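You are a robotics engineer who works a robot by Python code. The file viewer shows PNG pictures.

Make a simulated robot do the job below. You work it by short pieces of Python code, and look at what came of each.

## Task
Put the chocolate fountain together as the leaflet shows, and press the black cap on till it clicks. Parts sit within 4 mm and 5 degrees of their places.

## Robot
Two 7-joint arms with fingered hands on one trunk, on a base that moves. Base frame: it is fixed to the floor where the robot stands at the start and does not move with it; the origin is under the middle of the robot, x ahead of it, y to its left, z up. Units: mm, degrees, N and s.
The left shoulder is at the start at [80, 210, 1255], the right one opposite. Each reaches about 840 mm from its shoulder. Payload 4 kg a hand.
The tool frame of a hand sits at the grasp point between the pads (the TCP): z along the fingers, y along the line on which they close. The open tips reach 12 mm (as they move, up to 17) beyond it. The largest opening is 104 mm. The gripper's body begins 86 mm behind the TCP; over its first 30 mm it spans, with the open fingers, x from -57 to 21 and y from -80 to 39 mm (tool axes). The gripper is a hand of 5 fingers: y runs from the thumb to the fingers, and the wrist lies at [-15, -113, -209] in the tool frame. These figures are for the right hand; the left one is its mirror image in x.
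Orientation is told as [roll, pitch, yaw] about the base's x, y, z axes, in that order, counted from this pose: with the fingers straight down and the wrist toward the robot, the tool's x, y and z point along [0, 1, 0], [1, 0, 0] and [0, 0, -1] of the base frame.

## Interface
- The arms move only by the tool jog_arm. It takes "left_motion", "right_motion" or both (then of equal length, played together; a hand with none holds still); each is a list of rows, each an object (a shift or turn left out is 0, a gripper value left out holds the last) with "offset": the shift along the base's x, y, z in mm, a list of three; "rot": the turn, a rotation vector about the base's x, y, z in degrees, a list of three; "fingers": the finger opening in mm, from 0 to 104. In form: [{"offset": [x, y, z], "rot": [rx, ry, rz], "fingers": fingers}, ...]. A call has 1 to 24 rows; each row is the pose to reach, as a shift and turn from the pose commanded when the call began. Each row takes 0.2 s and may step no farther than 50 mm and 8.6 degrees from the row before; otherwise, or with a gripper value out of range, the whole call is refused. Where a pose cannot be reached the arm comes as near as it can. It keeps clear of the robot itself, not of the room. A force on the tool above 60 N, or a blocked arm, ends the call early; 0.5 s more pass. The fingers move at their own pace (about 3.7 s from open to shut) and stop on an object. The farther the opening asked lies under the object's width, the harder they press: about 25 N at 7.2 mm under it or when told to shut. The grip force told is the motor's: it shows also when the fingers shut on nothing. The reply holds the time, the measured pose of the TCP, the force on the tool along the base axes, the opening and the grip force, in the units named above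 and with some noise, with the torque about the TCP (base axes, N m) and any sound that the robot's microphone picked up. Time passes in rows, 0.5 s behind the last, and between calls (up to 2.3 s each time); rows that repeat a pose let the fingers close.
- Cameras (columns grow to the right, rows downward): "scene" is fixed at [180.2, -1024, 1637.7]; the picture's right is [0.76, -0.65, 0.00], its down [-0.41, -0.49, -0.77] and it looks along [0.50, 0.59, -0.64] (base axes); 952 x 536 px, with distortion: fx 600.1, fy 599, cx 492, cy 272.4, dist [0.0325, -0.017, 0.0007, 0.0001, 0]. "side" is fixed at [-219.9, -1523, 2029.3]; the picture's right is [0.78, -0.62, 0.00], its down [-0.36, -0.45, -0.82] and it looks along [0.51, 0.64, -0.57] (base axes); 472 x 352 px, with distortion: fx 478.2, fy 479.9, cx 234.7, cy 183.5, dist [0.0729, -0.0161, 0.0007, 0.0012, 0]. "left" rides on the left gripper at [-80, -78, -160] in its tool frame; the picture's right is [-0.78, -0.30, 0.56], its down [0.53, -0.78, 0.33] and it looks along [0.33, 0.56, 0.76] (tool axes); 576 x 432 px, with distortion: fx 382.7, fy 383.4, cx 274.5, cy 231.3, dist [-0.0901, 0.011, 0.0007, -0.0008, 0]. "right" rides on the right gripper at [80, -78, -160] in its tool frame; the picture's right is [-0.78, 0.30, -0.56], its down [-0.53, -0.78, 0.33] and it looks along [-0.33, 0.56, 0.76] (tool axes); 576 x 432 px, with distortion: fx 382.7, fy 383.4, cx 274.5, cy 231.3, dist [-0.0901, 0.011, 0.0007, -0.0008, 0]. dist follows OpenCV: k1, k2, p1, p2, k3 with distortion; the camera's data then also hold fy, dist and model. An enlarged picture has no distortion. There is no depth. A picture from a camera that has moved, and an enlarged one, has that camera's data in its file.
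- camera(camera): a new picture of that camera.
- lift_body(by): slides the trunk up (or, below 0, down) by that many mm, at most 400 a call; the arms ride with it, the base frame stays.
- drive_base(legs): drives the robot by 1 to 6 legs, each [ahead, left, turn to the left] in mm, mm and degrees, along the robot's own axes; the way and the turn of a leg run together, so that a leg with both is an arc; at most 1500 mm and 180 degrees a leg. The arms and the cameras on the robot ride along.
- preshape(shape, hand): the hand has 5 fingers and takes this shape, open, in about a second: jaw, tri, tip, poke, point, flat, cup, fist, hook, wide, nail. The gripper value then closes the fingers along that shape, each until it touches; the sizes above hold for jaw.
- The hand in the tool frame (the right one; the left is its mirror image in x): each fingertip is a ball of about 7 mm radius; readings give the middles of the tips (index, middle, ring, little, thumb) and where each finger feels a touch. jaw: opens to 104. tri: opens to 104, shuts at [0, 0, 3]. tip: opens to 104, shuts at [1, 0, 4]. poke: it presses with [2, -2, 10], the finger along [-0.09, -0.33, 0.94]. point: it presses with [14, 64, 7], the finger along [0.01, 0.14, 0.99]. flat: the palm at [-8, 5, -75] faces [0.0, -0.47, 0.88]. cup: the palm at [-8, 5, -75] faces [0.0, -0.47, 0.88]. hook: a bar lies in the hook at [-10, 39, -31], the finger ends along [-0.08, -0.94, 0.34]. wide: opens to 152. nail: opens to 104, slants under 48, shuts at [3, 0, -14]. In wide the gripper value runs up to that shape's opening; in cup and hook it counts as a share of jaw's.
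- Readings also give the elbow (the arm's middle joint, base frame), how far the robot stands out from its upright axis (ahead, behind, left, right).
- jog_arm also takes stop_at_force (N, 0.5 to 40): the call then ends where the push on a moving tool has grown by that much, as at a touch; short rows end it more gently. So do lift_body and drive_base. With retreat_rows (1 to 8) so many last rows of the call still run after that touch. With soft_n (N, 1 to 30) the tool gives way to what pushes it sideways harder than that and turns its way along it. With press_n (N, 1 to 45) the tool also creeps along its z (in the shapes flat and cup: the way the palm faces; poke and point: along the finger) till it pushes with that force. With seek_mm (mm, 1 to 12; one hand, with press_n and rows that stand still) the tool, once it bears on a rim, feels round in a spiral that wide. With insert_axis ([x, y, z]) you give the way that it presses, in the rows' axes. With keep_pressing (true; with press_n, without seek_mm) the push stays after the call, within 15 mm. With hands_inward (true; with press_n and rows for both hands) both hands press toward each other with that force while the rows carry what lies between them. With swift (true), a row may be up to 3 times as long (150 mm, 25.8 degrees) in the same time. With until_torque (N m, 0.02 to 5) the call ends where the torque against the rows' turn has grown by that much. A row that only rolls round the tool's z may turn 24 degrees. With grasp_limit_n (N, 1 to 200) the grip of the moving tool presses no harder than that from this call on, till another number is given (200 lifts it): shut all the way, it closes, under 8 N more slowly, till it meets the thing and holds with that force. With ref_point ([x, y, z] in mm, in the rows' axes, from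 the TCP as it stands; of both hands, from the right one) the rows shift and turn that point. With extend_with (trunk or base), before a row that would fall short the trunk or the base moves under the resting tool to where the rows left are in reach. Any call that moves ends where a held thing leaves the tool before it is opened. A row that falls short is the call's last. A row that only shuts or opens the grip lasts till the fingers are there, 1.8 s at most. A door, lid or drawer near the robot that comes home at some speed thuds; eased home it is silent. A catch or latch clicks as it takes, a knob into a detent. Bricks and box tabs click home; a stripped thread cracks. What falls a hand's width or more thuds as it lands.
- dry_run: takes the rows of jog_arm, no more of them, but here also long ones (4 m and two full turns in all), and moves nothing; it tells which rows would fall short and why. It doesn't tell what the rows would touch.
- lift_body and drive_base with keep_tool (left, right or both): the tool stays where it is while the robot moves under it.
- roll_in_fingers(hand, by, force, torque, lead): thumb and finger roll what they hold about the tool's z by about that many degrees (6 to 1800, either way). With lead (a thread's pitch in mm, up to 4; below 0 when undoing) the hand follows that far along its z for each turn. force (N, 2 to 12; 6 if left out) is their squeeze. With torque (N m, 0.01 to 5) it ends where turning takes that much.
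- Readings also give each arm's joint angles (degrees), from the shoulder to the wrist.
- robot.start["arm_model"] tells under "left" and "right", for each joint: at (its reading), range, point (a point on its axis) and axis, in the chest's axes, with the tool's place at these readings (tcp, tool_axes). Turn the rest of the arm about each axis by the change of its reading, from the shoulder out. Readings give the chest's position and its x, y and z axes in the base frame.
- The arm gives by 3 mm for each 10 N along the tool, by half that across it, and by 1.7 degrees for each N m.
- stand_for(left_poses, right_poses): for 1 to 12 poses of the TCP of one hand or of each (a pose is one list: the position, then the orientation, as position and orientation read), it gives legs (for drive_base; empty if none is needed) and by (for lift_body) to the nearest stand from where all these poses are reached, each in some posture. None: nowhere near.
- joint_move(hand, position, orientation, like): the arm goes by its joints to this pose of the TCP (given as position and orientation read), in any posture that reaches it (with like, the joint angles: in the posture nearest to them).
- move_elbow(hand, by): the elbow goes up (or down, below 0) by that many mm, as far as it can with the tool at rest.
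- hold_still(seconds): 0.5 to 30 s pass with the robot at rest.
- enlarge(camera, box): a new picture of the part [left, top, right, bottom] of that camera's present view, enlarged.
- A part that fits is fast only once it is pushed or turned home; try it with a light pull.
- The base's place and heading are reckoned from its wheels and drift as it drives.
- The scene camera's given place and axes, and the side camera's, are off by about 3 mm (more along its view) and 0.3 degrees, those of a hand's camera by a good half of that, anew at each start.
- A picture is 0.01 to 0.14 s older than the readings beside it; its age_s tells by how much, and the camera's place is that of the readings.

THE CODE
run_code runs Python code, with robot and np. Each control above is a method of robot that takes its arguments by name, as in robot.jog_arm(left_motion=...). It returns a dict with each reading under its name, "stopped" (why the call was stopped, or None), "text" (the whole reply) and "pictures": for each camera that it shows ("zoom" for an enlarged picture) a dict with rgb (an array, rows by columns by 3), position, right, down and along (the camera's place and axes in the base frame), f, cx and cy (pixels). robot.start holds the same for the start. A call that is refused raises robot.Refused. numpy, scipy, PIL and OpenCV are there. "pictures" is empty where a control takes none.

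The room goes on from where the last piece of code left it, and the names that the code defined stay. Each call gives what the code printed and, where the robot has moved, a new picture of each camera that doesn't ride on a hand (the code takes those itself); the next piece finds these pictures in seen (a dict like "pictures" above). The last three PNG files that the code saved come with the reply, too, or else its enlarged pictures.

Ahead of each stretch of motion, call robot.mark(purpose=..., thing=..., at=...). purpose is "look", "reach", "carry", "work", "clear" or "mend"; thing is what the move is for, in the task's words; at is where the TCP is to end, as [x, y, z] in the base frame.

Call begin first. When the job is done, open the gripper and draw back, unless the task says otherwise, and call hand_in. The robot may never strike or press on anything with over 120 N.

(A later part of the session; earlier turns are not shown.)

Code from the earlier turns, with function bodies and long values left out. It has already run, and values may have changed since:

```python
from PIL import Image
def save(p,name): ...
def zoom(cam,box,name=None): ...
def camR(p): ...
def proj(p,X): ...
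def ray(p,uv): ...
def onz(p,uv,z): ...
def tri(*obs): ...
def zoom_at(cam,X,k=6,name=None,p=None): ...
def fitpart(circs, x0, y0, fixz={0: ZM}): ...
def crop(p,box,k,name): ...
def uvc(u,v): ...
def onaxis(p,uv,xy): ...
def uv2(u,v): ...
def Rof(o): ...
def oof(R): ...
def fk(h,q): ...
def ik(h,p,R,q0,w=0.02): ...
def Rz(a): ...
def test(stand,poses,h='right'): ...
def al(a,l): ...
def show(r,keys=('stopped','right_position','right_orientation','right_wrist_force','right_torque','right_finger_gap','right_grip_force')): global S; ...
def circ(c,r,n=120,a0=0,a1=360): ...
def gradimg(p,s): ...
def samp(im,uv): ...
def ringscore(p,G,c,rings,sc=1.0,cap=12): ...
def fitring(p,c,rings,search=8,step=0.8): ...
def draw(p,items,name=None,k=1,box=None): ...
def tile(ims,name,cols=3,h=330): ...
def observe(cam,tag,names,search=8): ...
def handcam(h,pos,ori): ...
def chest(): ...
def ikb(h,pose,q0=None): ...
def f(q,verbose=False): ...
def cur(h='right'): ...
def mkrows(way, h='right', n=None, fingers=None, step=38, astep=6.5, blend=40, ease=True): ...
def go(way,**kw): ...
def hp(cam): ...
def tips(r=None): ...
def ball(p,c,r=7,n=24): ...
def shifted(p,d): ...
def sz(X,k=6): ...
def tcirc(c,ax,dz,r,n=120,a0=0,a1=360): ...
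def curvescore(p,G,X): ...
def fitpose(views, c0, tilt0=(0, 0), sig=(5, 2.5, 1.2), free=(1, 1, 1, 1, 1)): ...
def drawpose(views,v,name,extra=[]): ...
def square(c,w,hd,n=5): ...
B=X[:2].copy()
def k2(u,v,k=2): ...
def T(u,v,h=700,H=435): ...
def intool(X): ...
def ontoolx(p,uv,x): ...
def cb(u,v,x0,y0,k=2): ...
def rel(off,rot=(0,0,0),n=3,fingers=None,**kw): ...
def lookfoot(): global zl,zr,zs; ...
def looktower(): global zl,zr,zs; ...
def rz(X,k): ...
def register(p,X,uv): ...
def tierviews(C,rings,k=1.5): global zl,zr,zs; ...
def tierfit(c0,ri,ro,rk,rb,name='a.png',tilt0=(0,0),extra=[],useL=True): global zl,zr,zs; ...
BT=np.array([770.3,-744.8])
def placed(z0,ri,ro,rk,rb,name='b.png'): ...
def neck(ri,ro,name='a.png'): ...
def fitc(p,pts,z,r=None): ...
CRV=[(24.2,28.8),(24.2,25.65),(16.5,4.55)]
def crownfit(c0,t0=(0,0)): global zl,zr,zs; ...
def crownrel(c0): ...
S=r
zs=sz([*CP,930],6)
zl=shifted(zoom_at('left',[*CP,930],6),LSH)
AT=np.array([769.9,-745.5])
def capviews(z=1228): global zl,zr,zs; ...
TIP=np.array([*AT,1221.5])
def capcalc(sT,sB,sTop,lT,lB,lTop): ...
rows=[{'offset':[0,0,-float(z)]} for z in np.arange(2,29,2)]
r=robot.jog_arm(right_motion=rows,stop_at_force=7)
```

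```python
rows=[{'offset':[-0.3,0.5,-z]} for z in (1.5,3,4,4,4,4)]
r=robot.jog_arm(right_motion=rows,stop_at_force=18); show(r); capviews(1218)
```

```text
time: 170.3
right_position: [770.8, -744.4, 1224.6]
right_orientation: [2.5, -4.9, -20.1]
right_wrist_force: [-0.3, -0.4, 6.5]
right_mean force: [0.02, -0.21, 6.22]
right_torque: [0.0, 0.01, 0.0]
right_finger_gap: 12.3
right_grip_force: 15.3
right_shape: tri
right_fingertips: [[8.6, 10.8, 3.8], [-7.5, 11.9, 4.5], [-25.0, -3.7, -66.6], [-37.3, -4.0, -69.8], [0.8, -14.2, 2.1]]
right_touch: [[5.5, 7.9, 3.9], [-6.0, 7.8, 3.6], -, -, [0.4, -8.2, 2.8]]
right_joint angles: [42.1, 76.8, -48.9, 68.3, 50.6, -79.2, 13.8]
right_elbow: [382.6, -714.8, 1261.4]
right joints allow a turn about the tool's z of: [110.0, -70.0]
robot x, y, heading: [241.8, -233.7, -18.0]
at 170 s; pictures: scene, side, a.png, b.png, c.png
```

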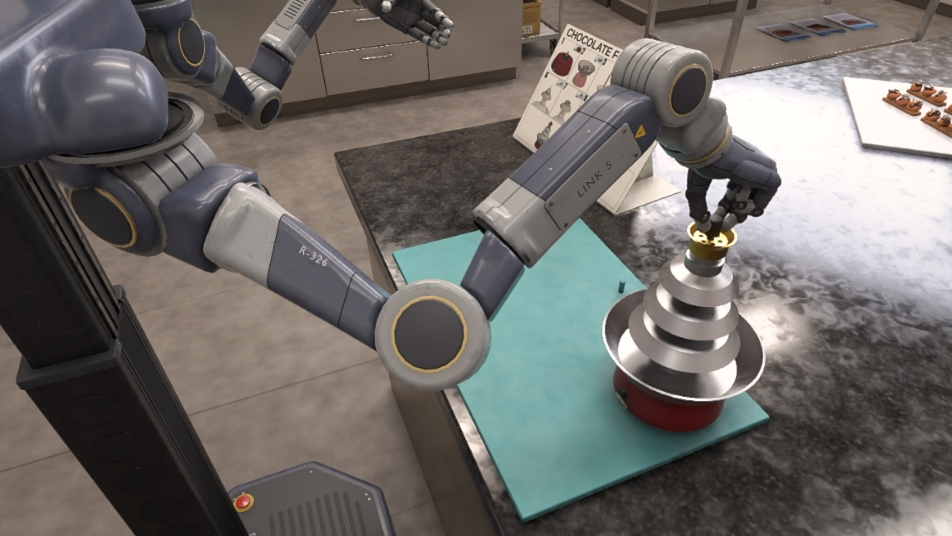

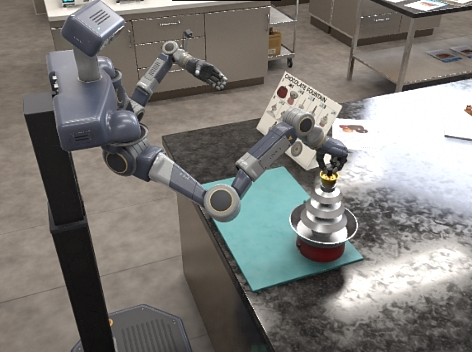

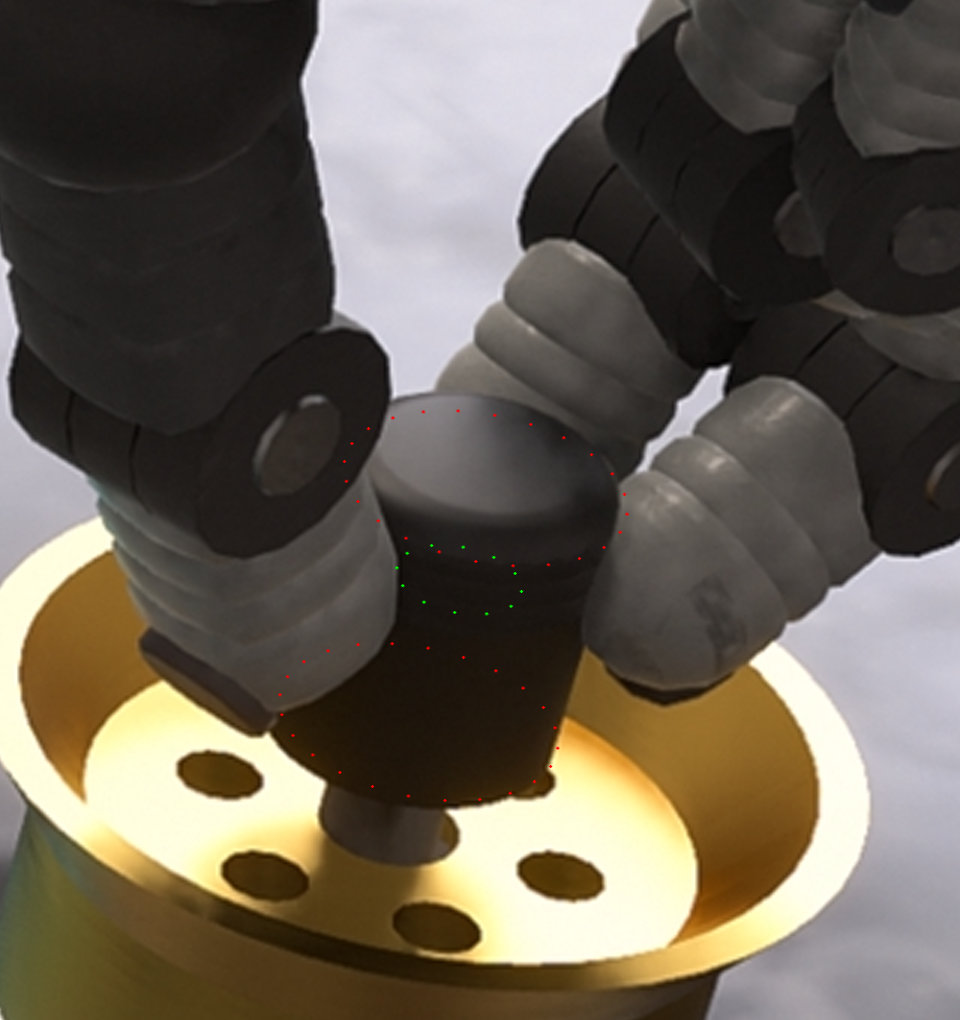

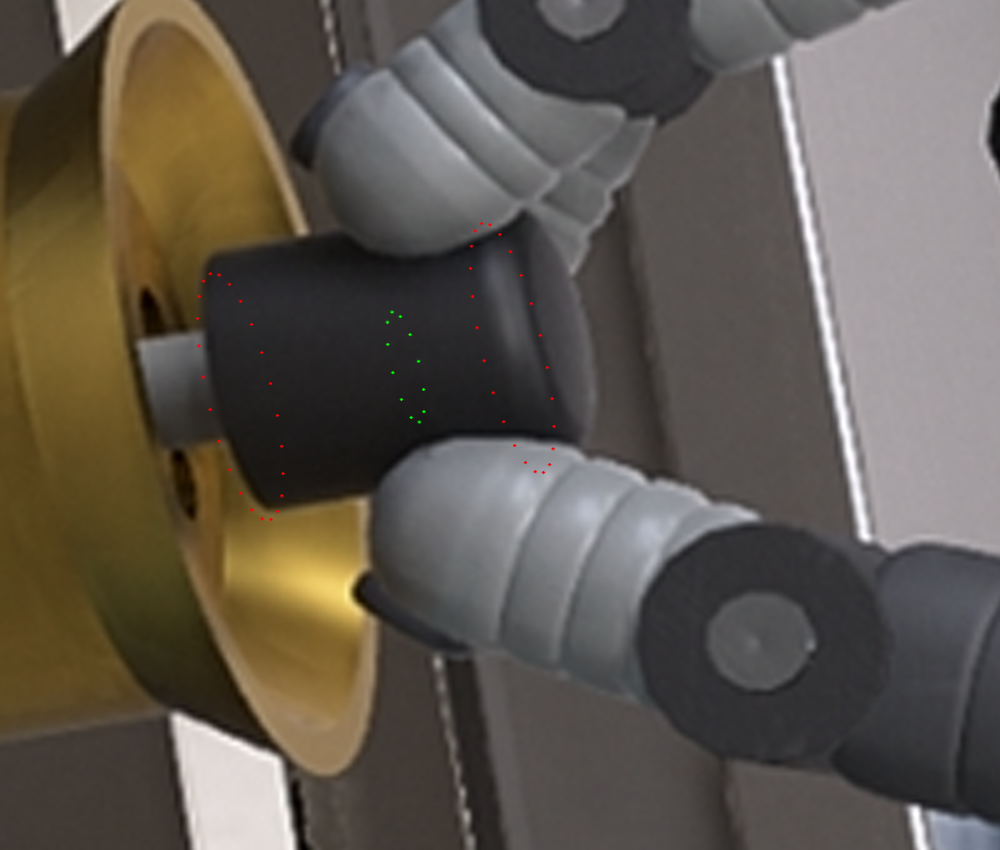

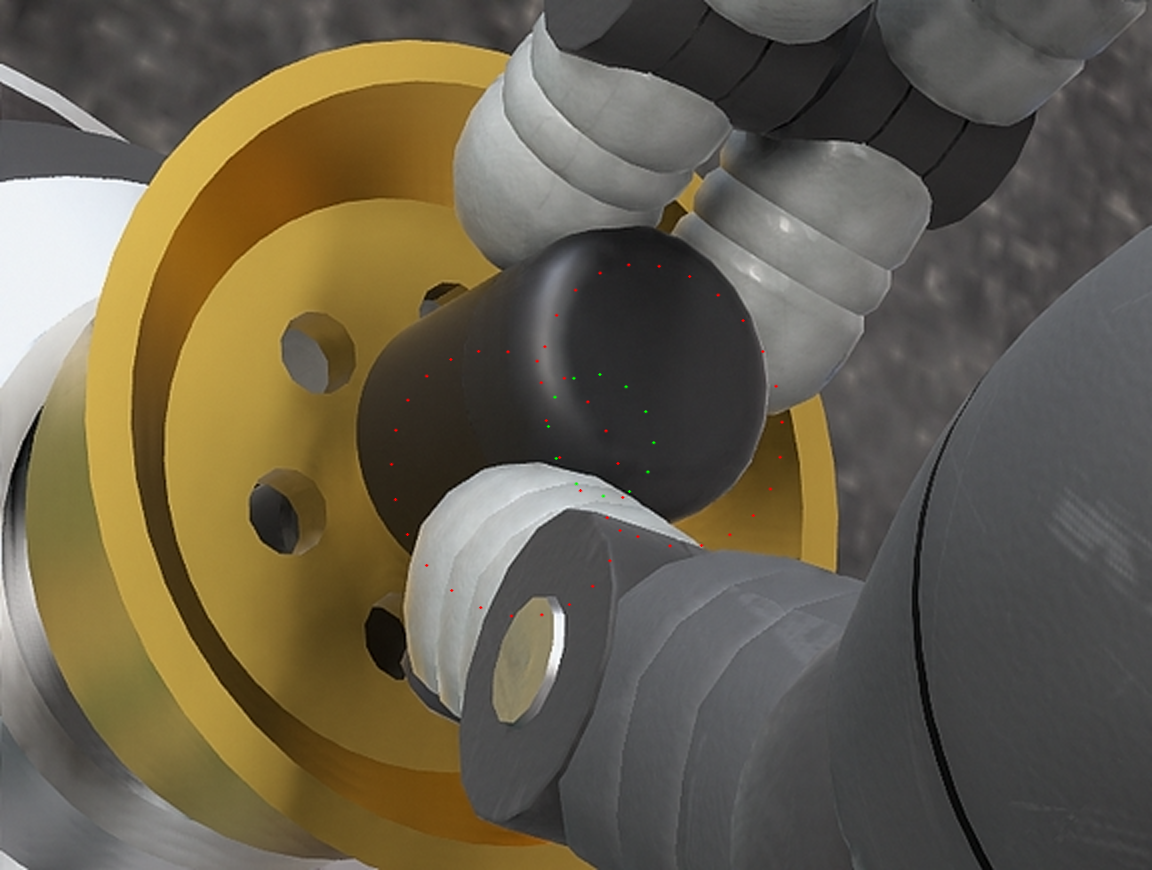

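```python
rows=[{'offset':[0,0,-z]} for z in (2,4,4.5,4.5,4.5)]
r=robot.jog_arm(right_motion=rows,stop_at_force=14); show(r); z_home=S['right_position'][2]
if r['stopped'] is None and z_home>1223:
    rows=[{'offset':[0,-0.3,z]} for z in (4,8,11,13,13,13,13,13,13)]
    r=robot.jog_arm(right_motion=rows); show(r)
capviews(1218)
```

```text
time: 171.5
right_position: [771.3, -745.1, 1223.4]
right_orientation: [2.4, -5.3, -20.1]
right_wrist_force: [-0.1, -0.2, 12.0]
right_mean force: [-0.16, 0.15, 12.03]
right_torque: [0.02, -0.02, 0.01]
right_finger_gap: 12.0
right_grip_force: 15.2
right_shape: tri
right_fingertips: [[9.0, 12.6, 3.7], [-7.5, 11.9, 4.5], [-25.0, -3.7, -66.6], [-37.3, -4.0, -69.8], [0.8, -14.2, 2.1]]
right_touch: [[6.3, 7.2, 3.7], [-6.0, 8.2, 3.8], -, -, [0.1, -9.9, 2.0]]
right_joint angles: [42.1, 76.4, -48.9, 68.5, 50.3, -78.8, 13.8]
right_elbow: [384.6, -714.7, 1258.2]
right joints allow a turn about the tool's z of: [110.0, -70.0]
robot x, y, heading: [241.8, -233.7, -18.0]
time: 174.0
right_position: [770.8, -744.6, 1228.8]
right_orientation: [2.3, -4.8, -20.1]
right_wrist_force: [-0.3, 0.0, -0.6]
right_mean force: [-0.05, 0.26, -0.44]
right_torque: [-0.01, 0.03, -0.02]
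right_finger_gap: 11.7
right_grip_force: 15.2
right_shape: tri
right_fingertips: [[8.5, 12.0, 4.0], [-8.6, 10.6, 4.5], [-25.0, -3.7, -66.6], [-37.3, -4.0, -69.8], [0.2, -13.2, 1.9]]
right_touch: [[6.0, 7.4, 3.2], [-5.6, 6.7, 4.0], -, -, [-0.4, -9.3, 3.1]]
right_joint angles: [41.8, 77.3, -48.4, 68.3, 50.6, -79.9, 13.9]
right_elbow: [382.7, -714.0, 1264.0]
right joints allow a turn about the tool's z of: [110.0, -70.0]
robot x, y, heading: [241.8, -233.7, -18.0]
at 174 s; pictures: scene, side, a.png, b.png, c.png
```

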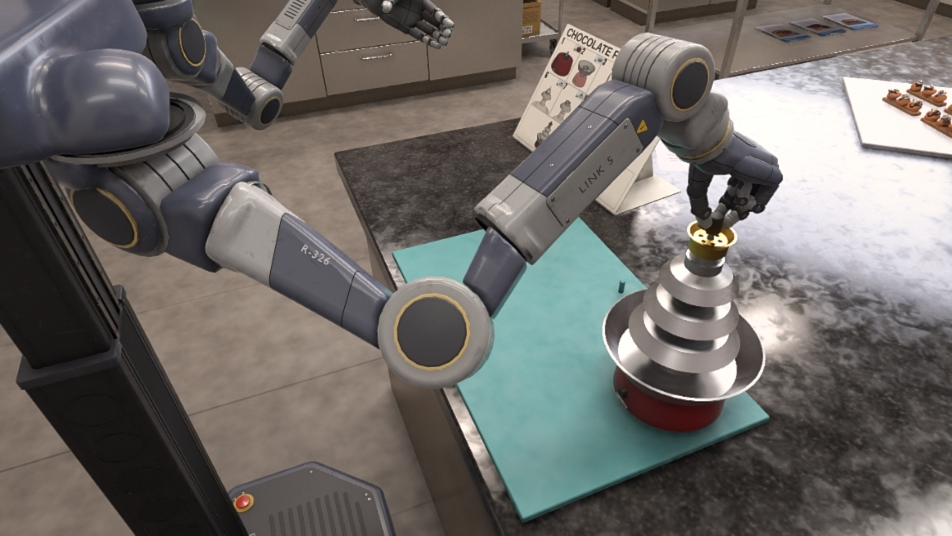

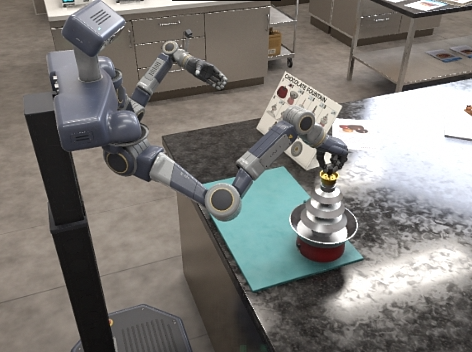

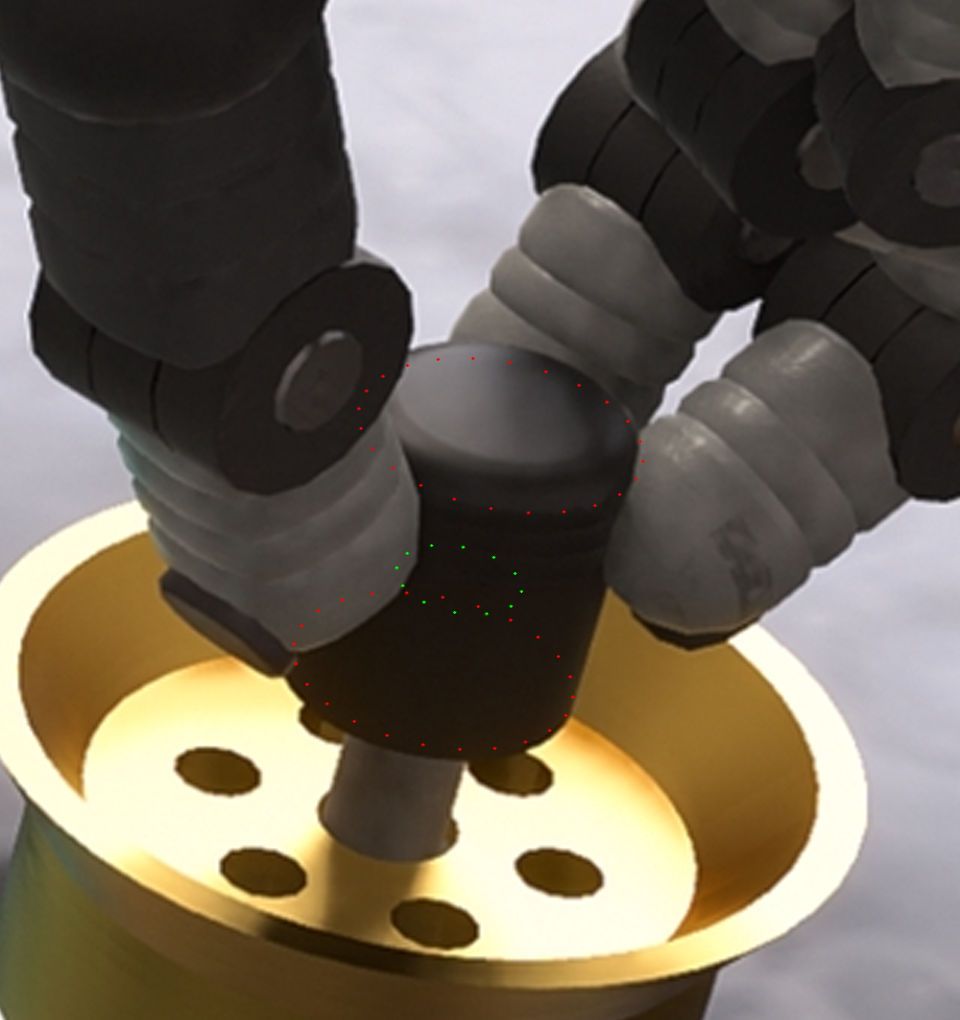

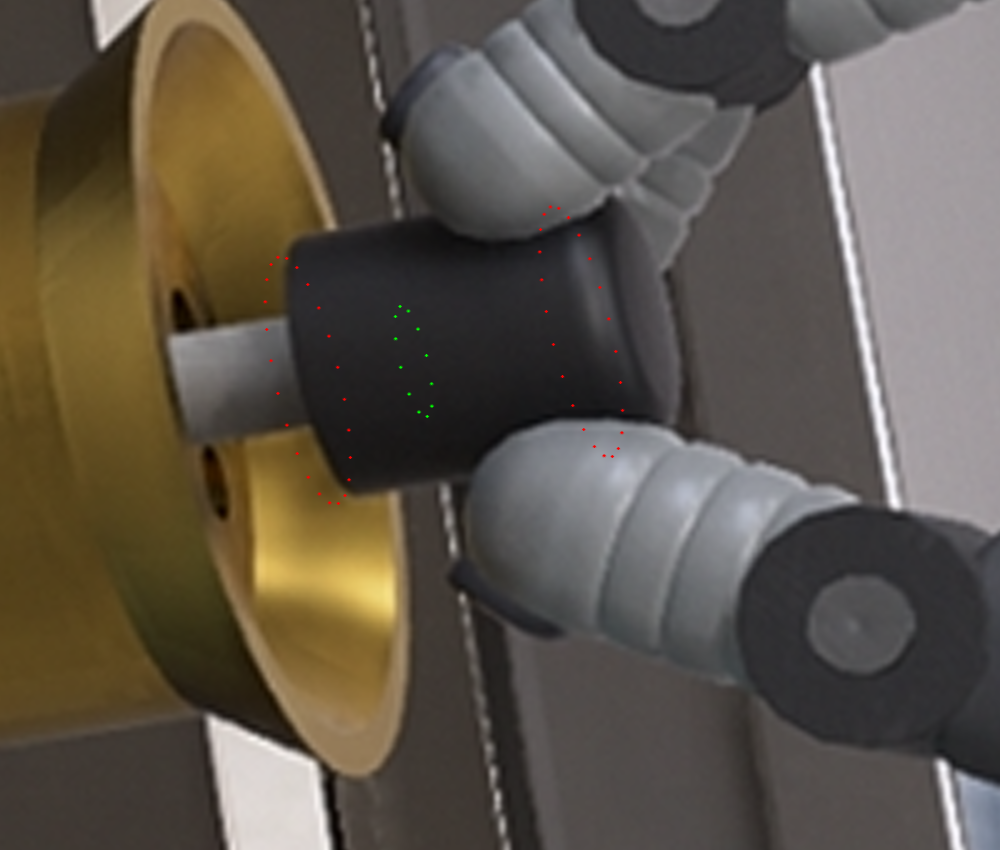

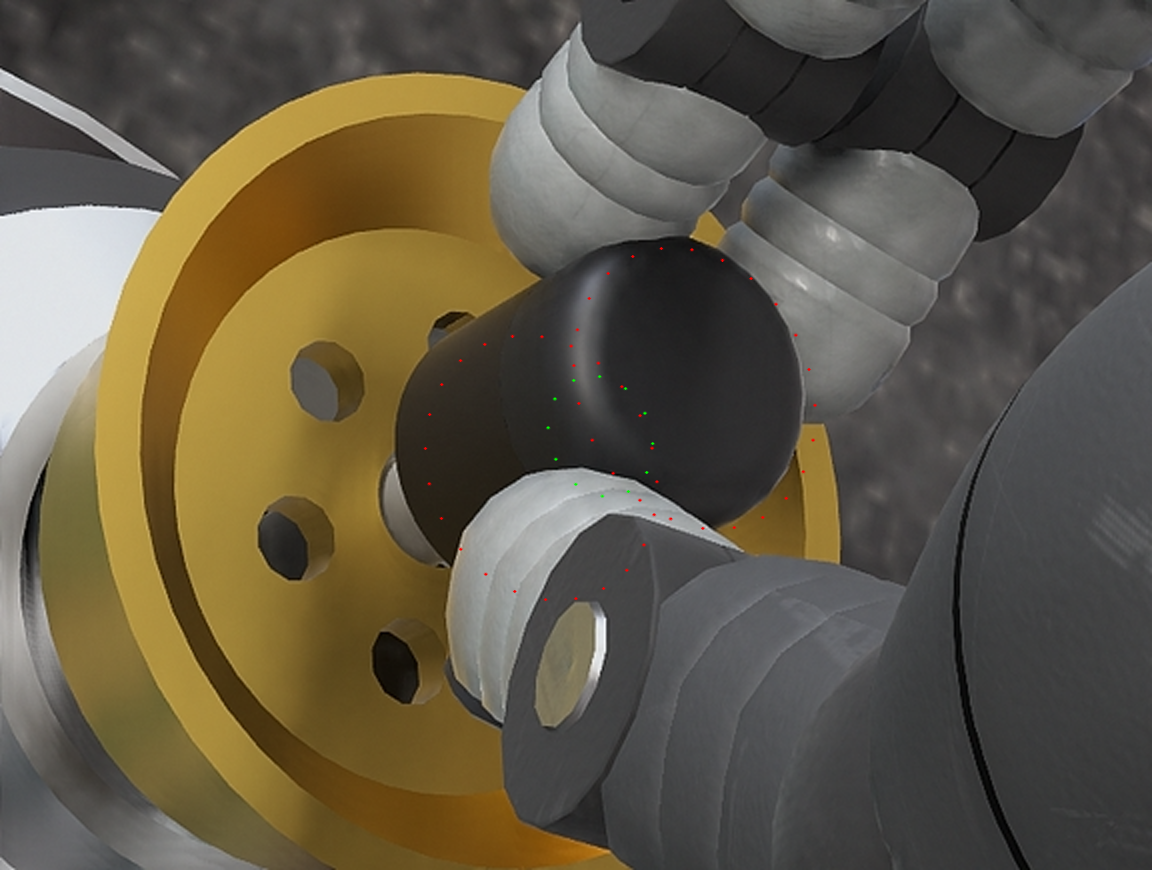

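```python
rows=[{'offset':[0,-0.2,-z]} for z in (2,4,6,8,10,11)]
r=robot.jog_arm(right_motion=rows,stop_at_force=7); show(r)
p=np.array(S['right_position'])
robot.mark(purpose='clear',thing='black cap',at=[660,-640,1290])
rows=[{'fingers':34}]+mkrows([(p+[0,0,60],None),([660,-640,1295],[0,0,-18])],fingers=70,step=24,blend=20)
r=robot.jog_arm(right_motion=rows); show(r)
zs=sz([*BT,1100],2.2); save(zs,'a.png')
zs2=sz([*AT,1210],6); ex=[circ([*AT,1209.3],9,24),circ([*AT,1209.3+19],9,24)]
v,s=fitpose([(zs2,CRV[:2]+[(0,22.3,130,290)])],[769.4,-745.8,1186],free=(0,1,1,1,1)); print('crown',v,s)
draw(zs2,ex,'b.png',k=2,box=[280,60,700,460])
for a in [(1040,26.65,30.1,56.6,74.75),(1087,23.05,26.45,47.25,62),(1133,19.6,22.9,38.35,49.8)]:
    z0,ri,ro,rk,rb=a; q=sz([*BT,z0+30],3.5); v,s=fitpose([(q,[(0,rb,100,310),(17,rk,130,290)])],[*BT,z0],free=(0,1,1,1,1)); print(v,s)
q=sz([*BT,1020],3.5); v,s=fitpose([(q,[(42.1,109.7,70,350),(42.1,107.2,70,350)])],[*B,985.3],free=(1,1,0,1,1)); print('bowl',v,s)
zl=zoom_at('left',[*BT,1100],3); Image.fromarray(np.rot90(draw(zl,[],k=2))).save('c.png')
```

```text
time: 175.7
right_position: [771.1, -744.7, 1225.2]
right_orientation: [2.5, -5.2, -20.1]
right_wrist_force: [0.3, 0.5, 3.7]
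right_torque: [0.02, 0.0, -0.02]
right_finger_gap: 11.6
right_grip_force: 15.2
right_shape: tri
right_fingertips: [[8.5, 12.0, 4.0], [-9.0, 10.7, 2.6], [-25.0, -3.7, -66.6], [-37.3, -4.0, -69.8], [0.2, -13.2, 1.9]]
right_touch: [[6.0, 8.2, 4.1], [-6.1, 7.4, 3.0], -, -, [0.5, -8.5, 2.4]]
right_joint angles: [41.9, 76.6, -48.4, 68.5, 50.1, -79.4, 13.7]
right_elbow: [383.5, -713.0, 1261.9]
right joints allow a turn about the tool's z of: [110.0, -70.0]
robot x, y, heading: [241.8, -233.7, -18.0]
stopped in row 6 (right hand): the force on the tool changed by as much as was asked; the commanded pose now lies on the row's line, as far along as the tool got
time: 179.2
right_position: [660.2, -640.2, 1294.2]
right_orientation: [-0.3, 0.0, -18.3]
right_wrist_force: [-0.7, 0.4, 0.1]
right_torque: [0.02, 0.02, 0.0]
right_finger_gap: 72.0
right_grip_force: 0.1
right_shape: tri
right_fingertips: [[7.6, 41.8, 3.8], [-8.7, 42.1, 3.2], [-24.9, -6.9, -55.8], [-36.2, -7.2, -61.7], [-0.5, -42.9, 2.8]]
right_joint angles: [48.0, 84.2, -47.2, 96.1, 61.4, -103.7, 32.1]
right_elbow: [356.7, -735.9, 1299.7]
right joints allow a turn about the tool's z of: [50.0, -110.0]
robot x, y, heading: [241.8, -233.7, -18.0]
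crown [ 769.4  -745.69 1185.54   -0.47   -0.11] 1.9133726381369953
[ 770.3  -744.67 1038.69    1.1     0.71] 1.9536082942626831
[ 770.3  -744.68 1085.68    1.34    0.72] 1.9010260968719384
[ 770.3  -745.26 1133.63   -0.29   -0.22] 2.067591249175506
bowl [ 770.58 -744.79  985.3    -0.01   -0.13] 2.071804483557918
at 179 s; pictures: scene, side, a.png, b.png, c.png
```

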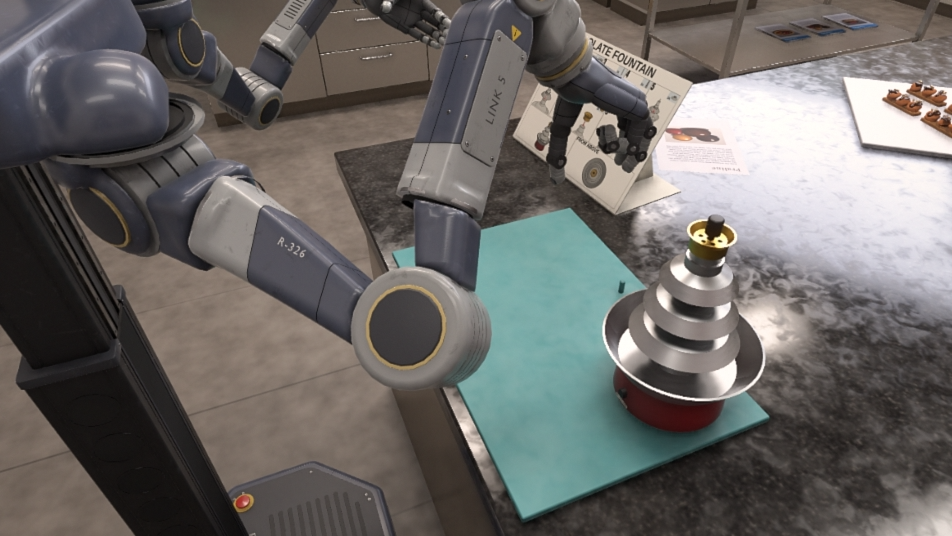

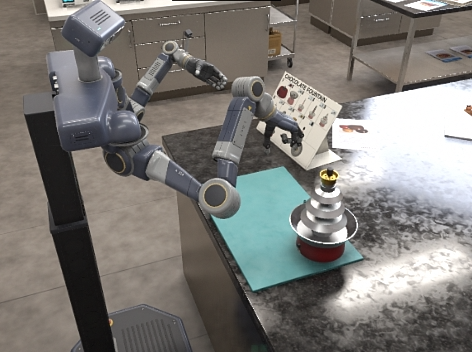

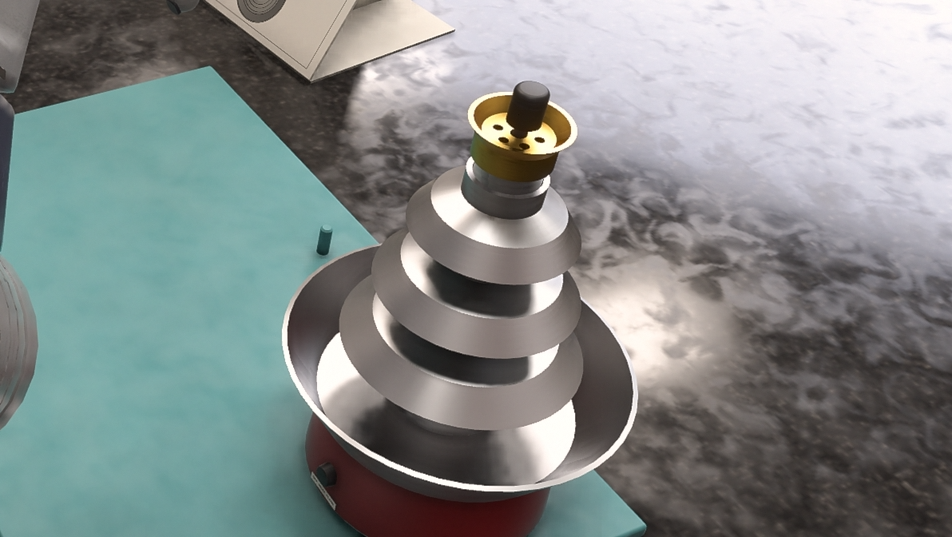

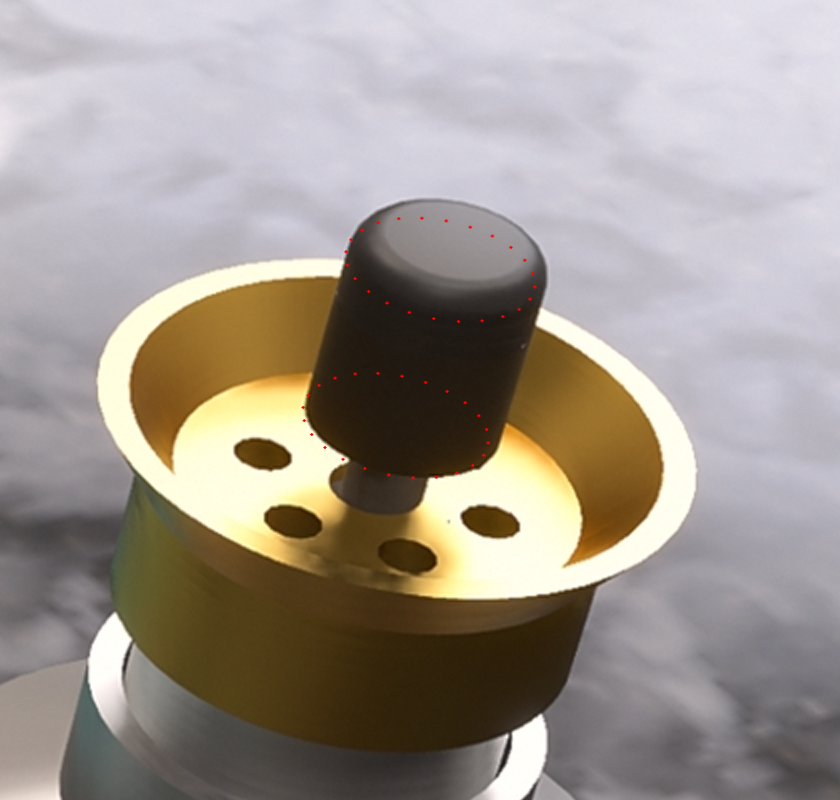

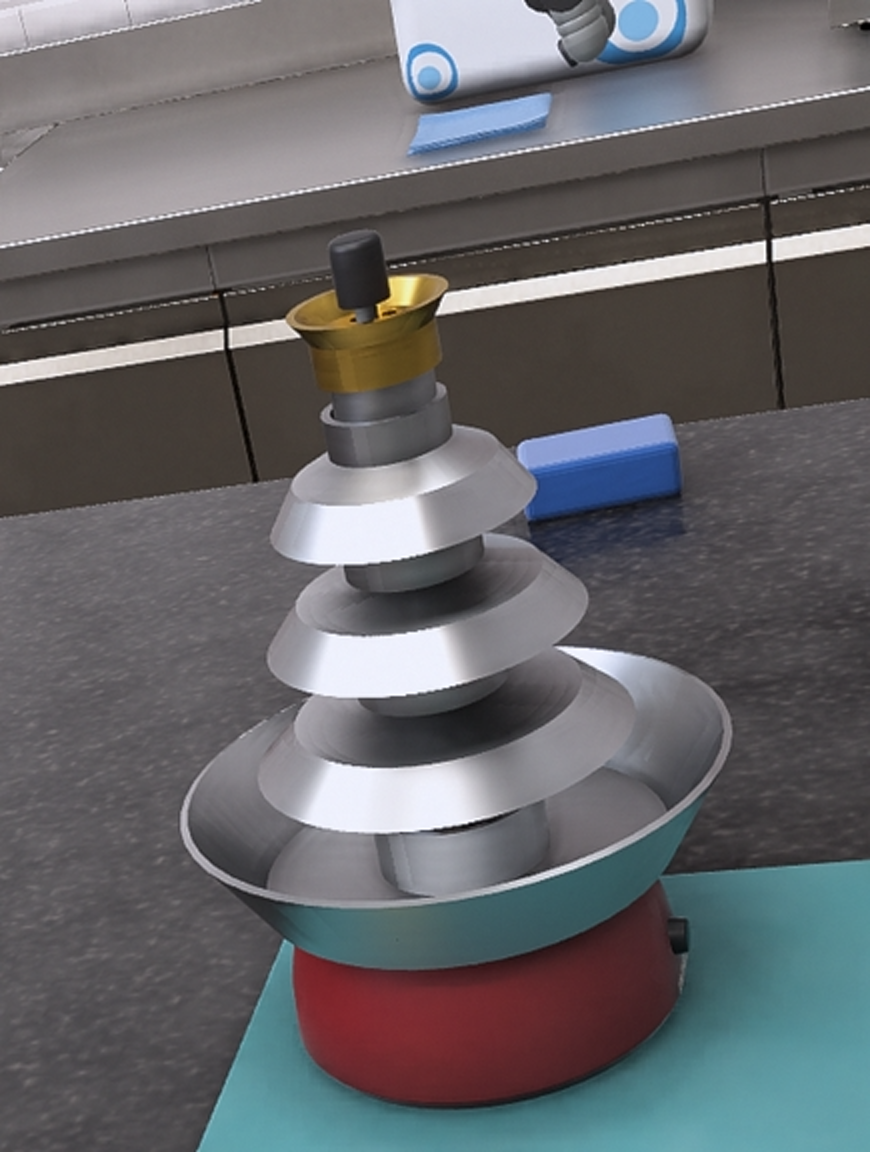

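Request:
hand_in()

```text
Handed in.
```

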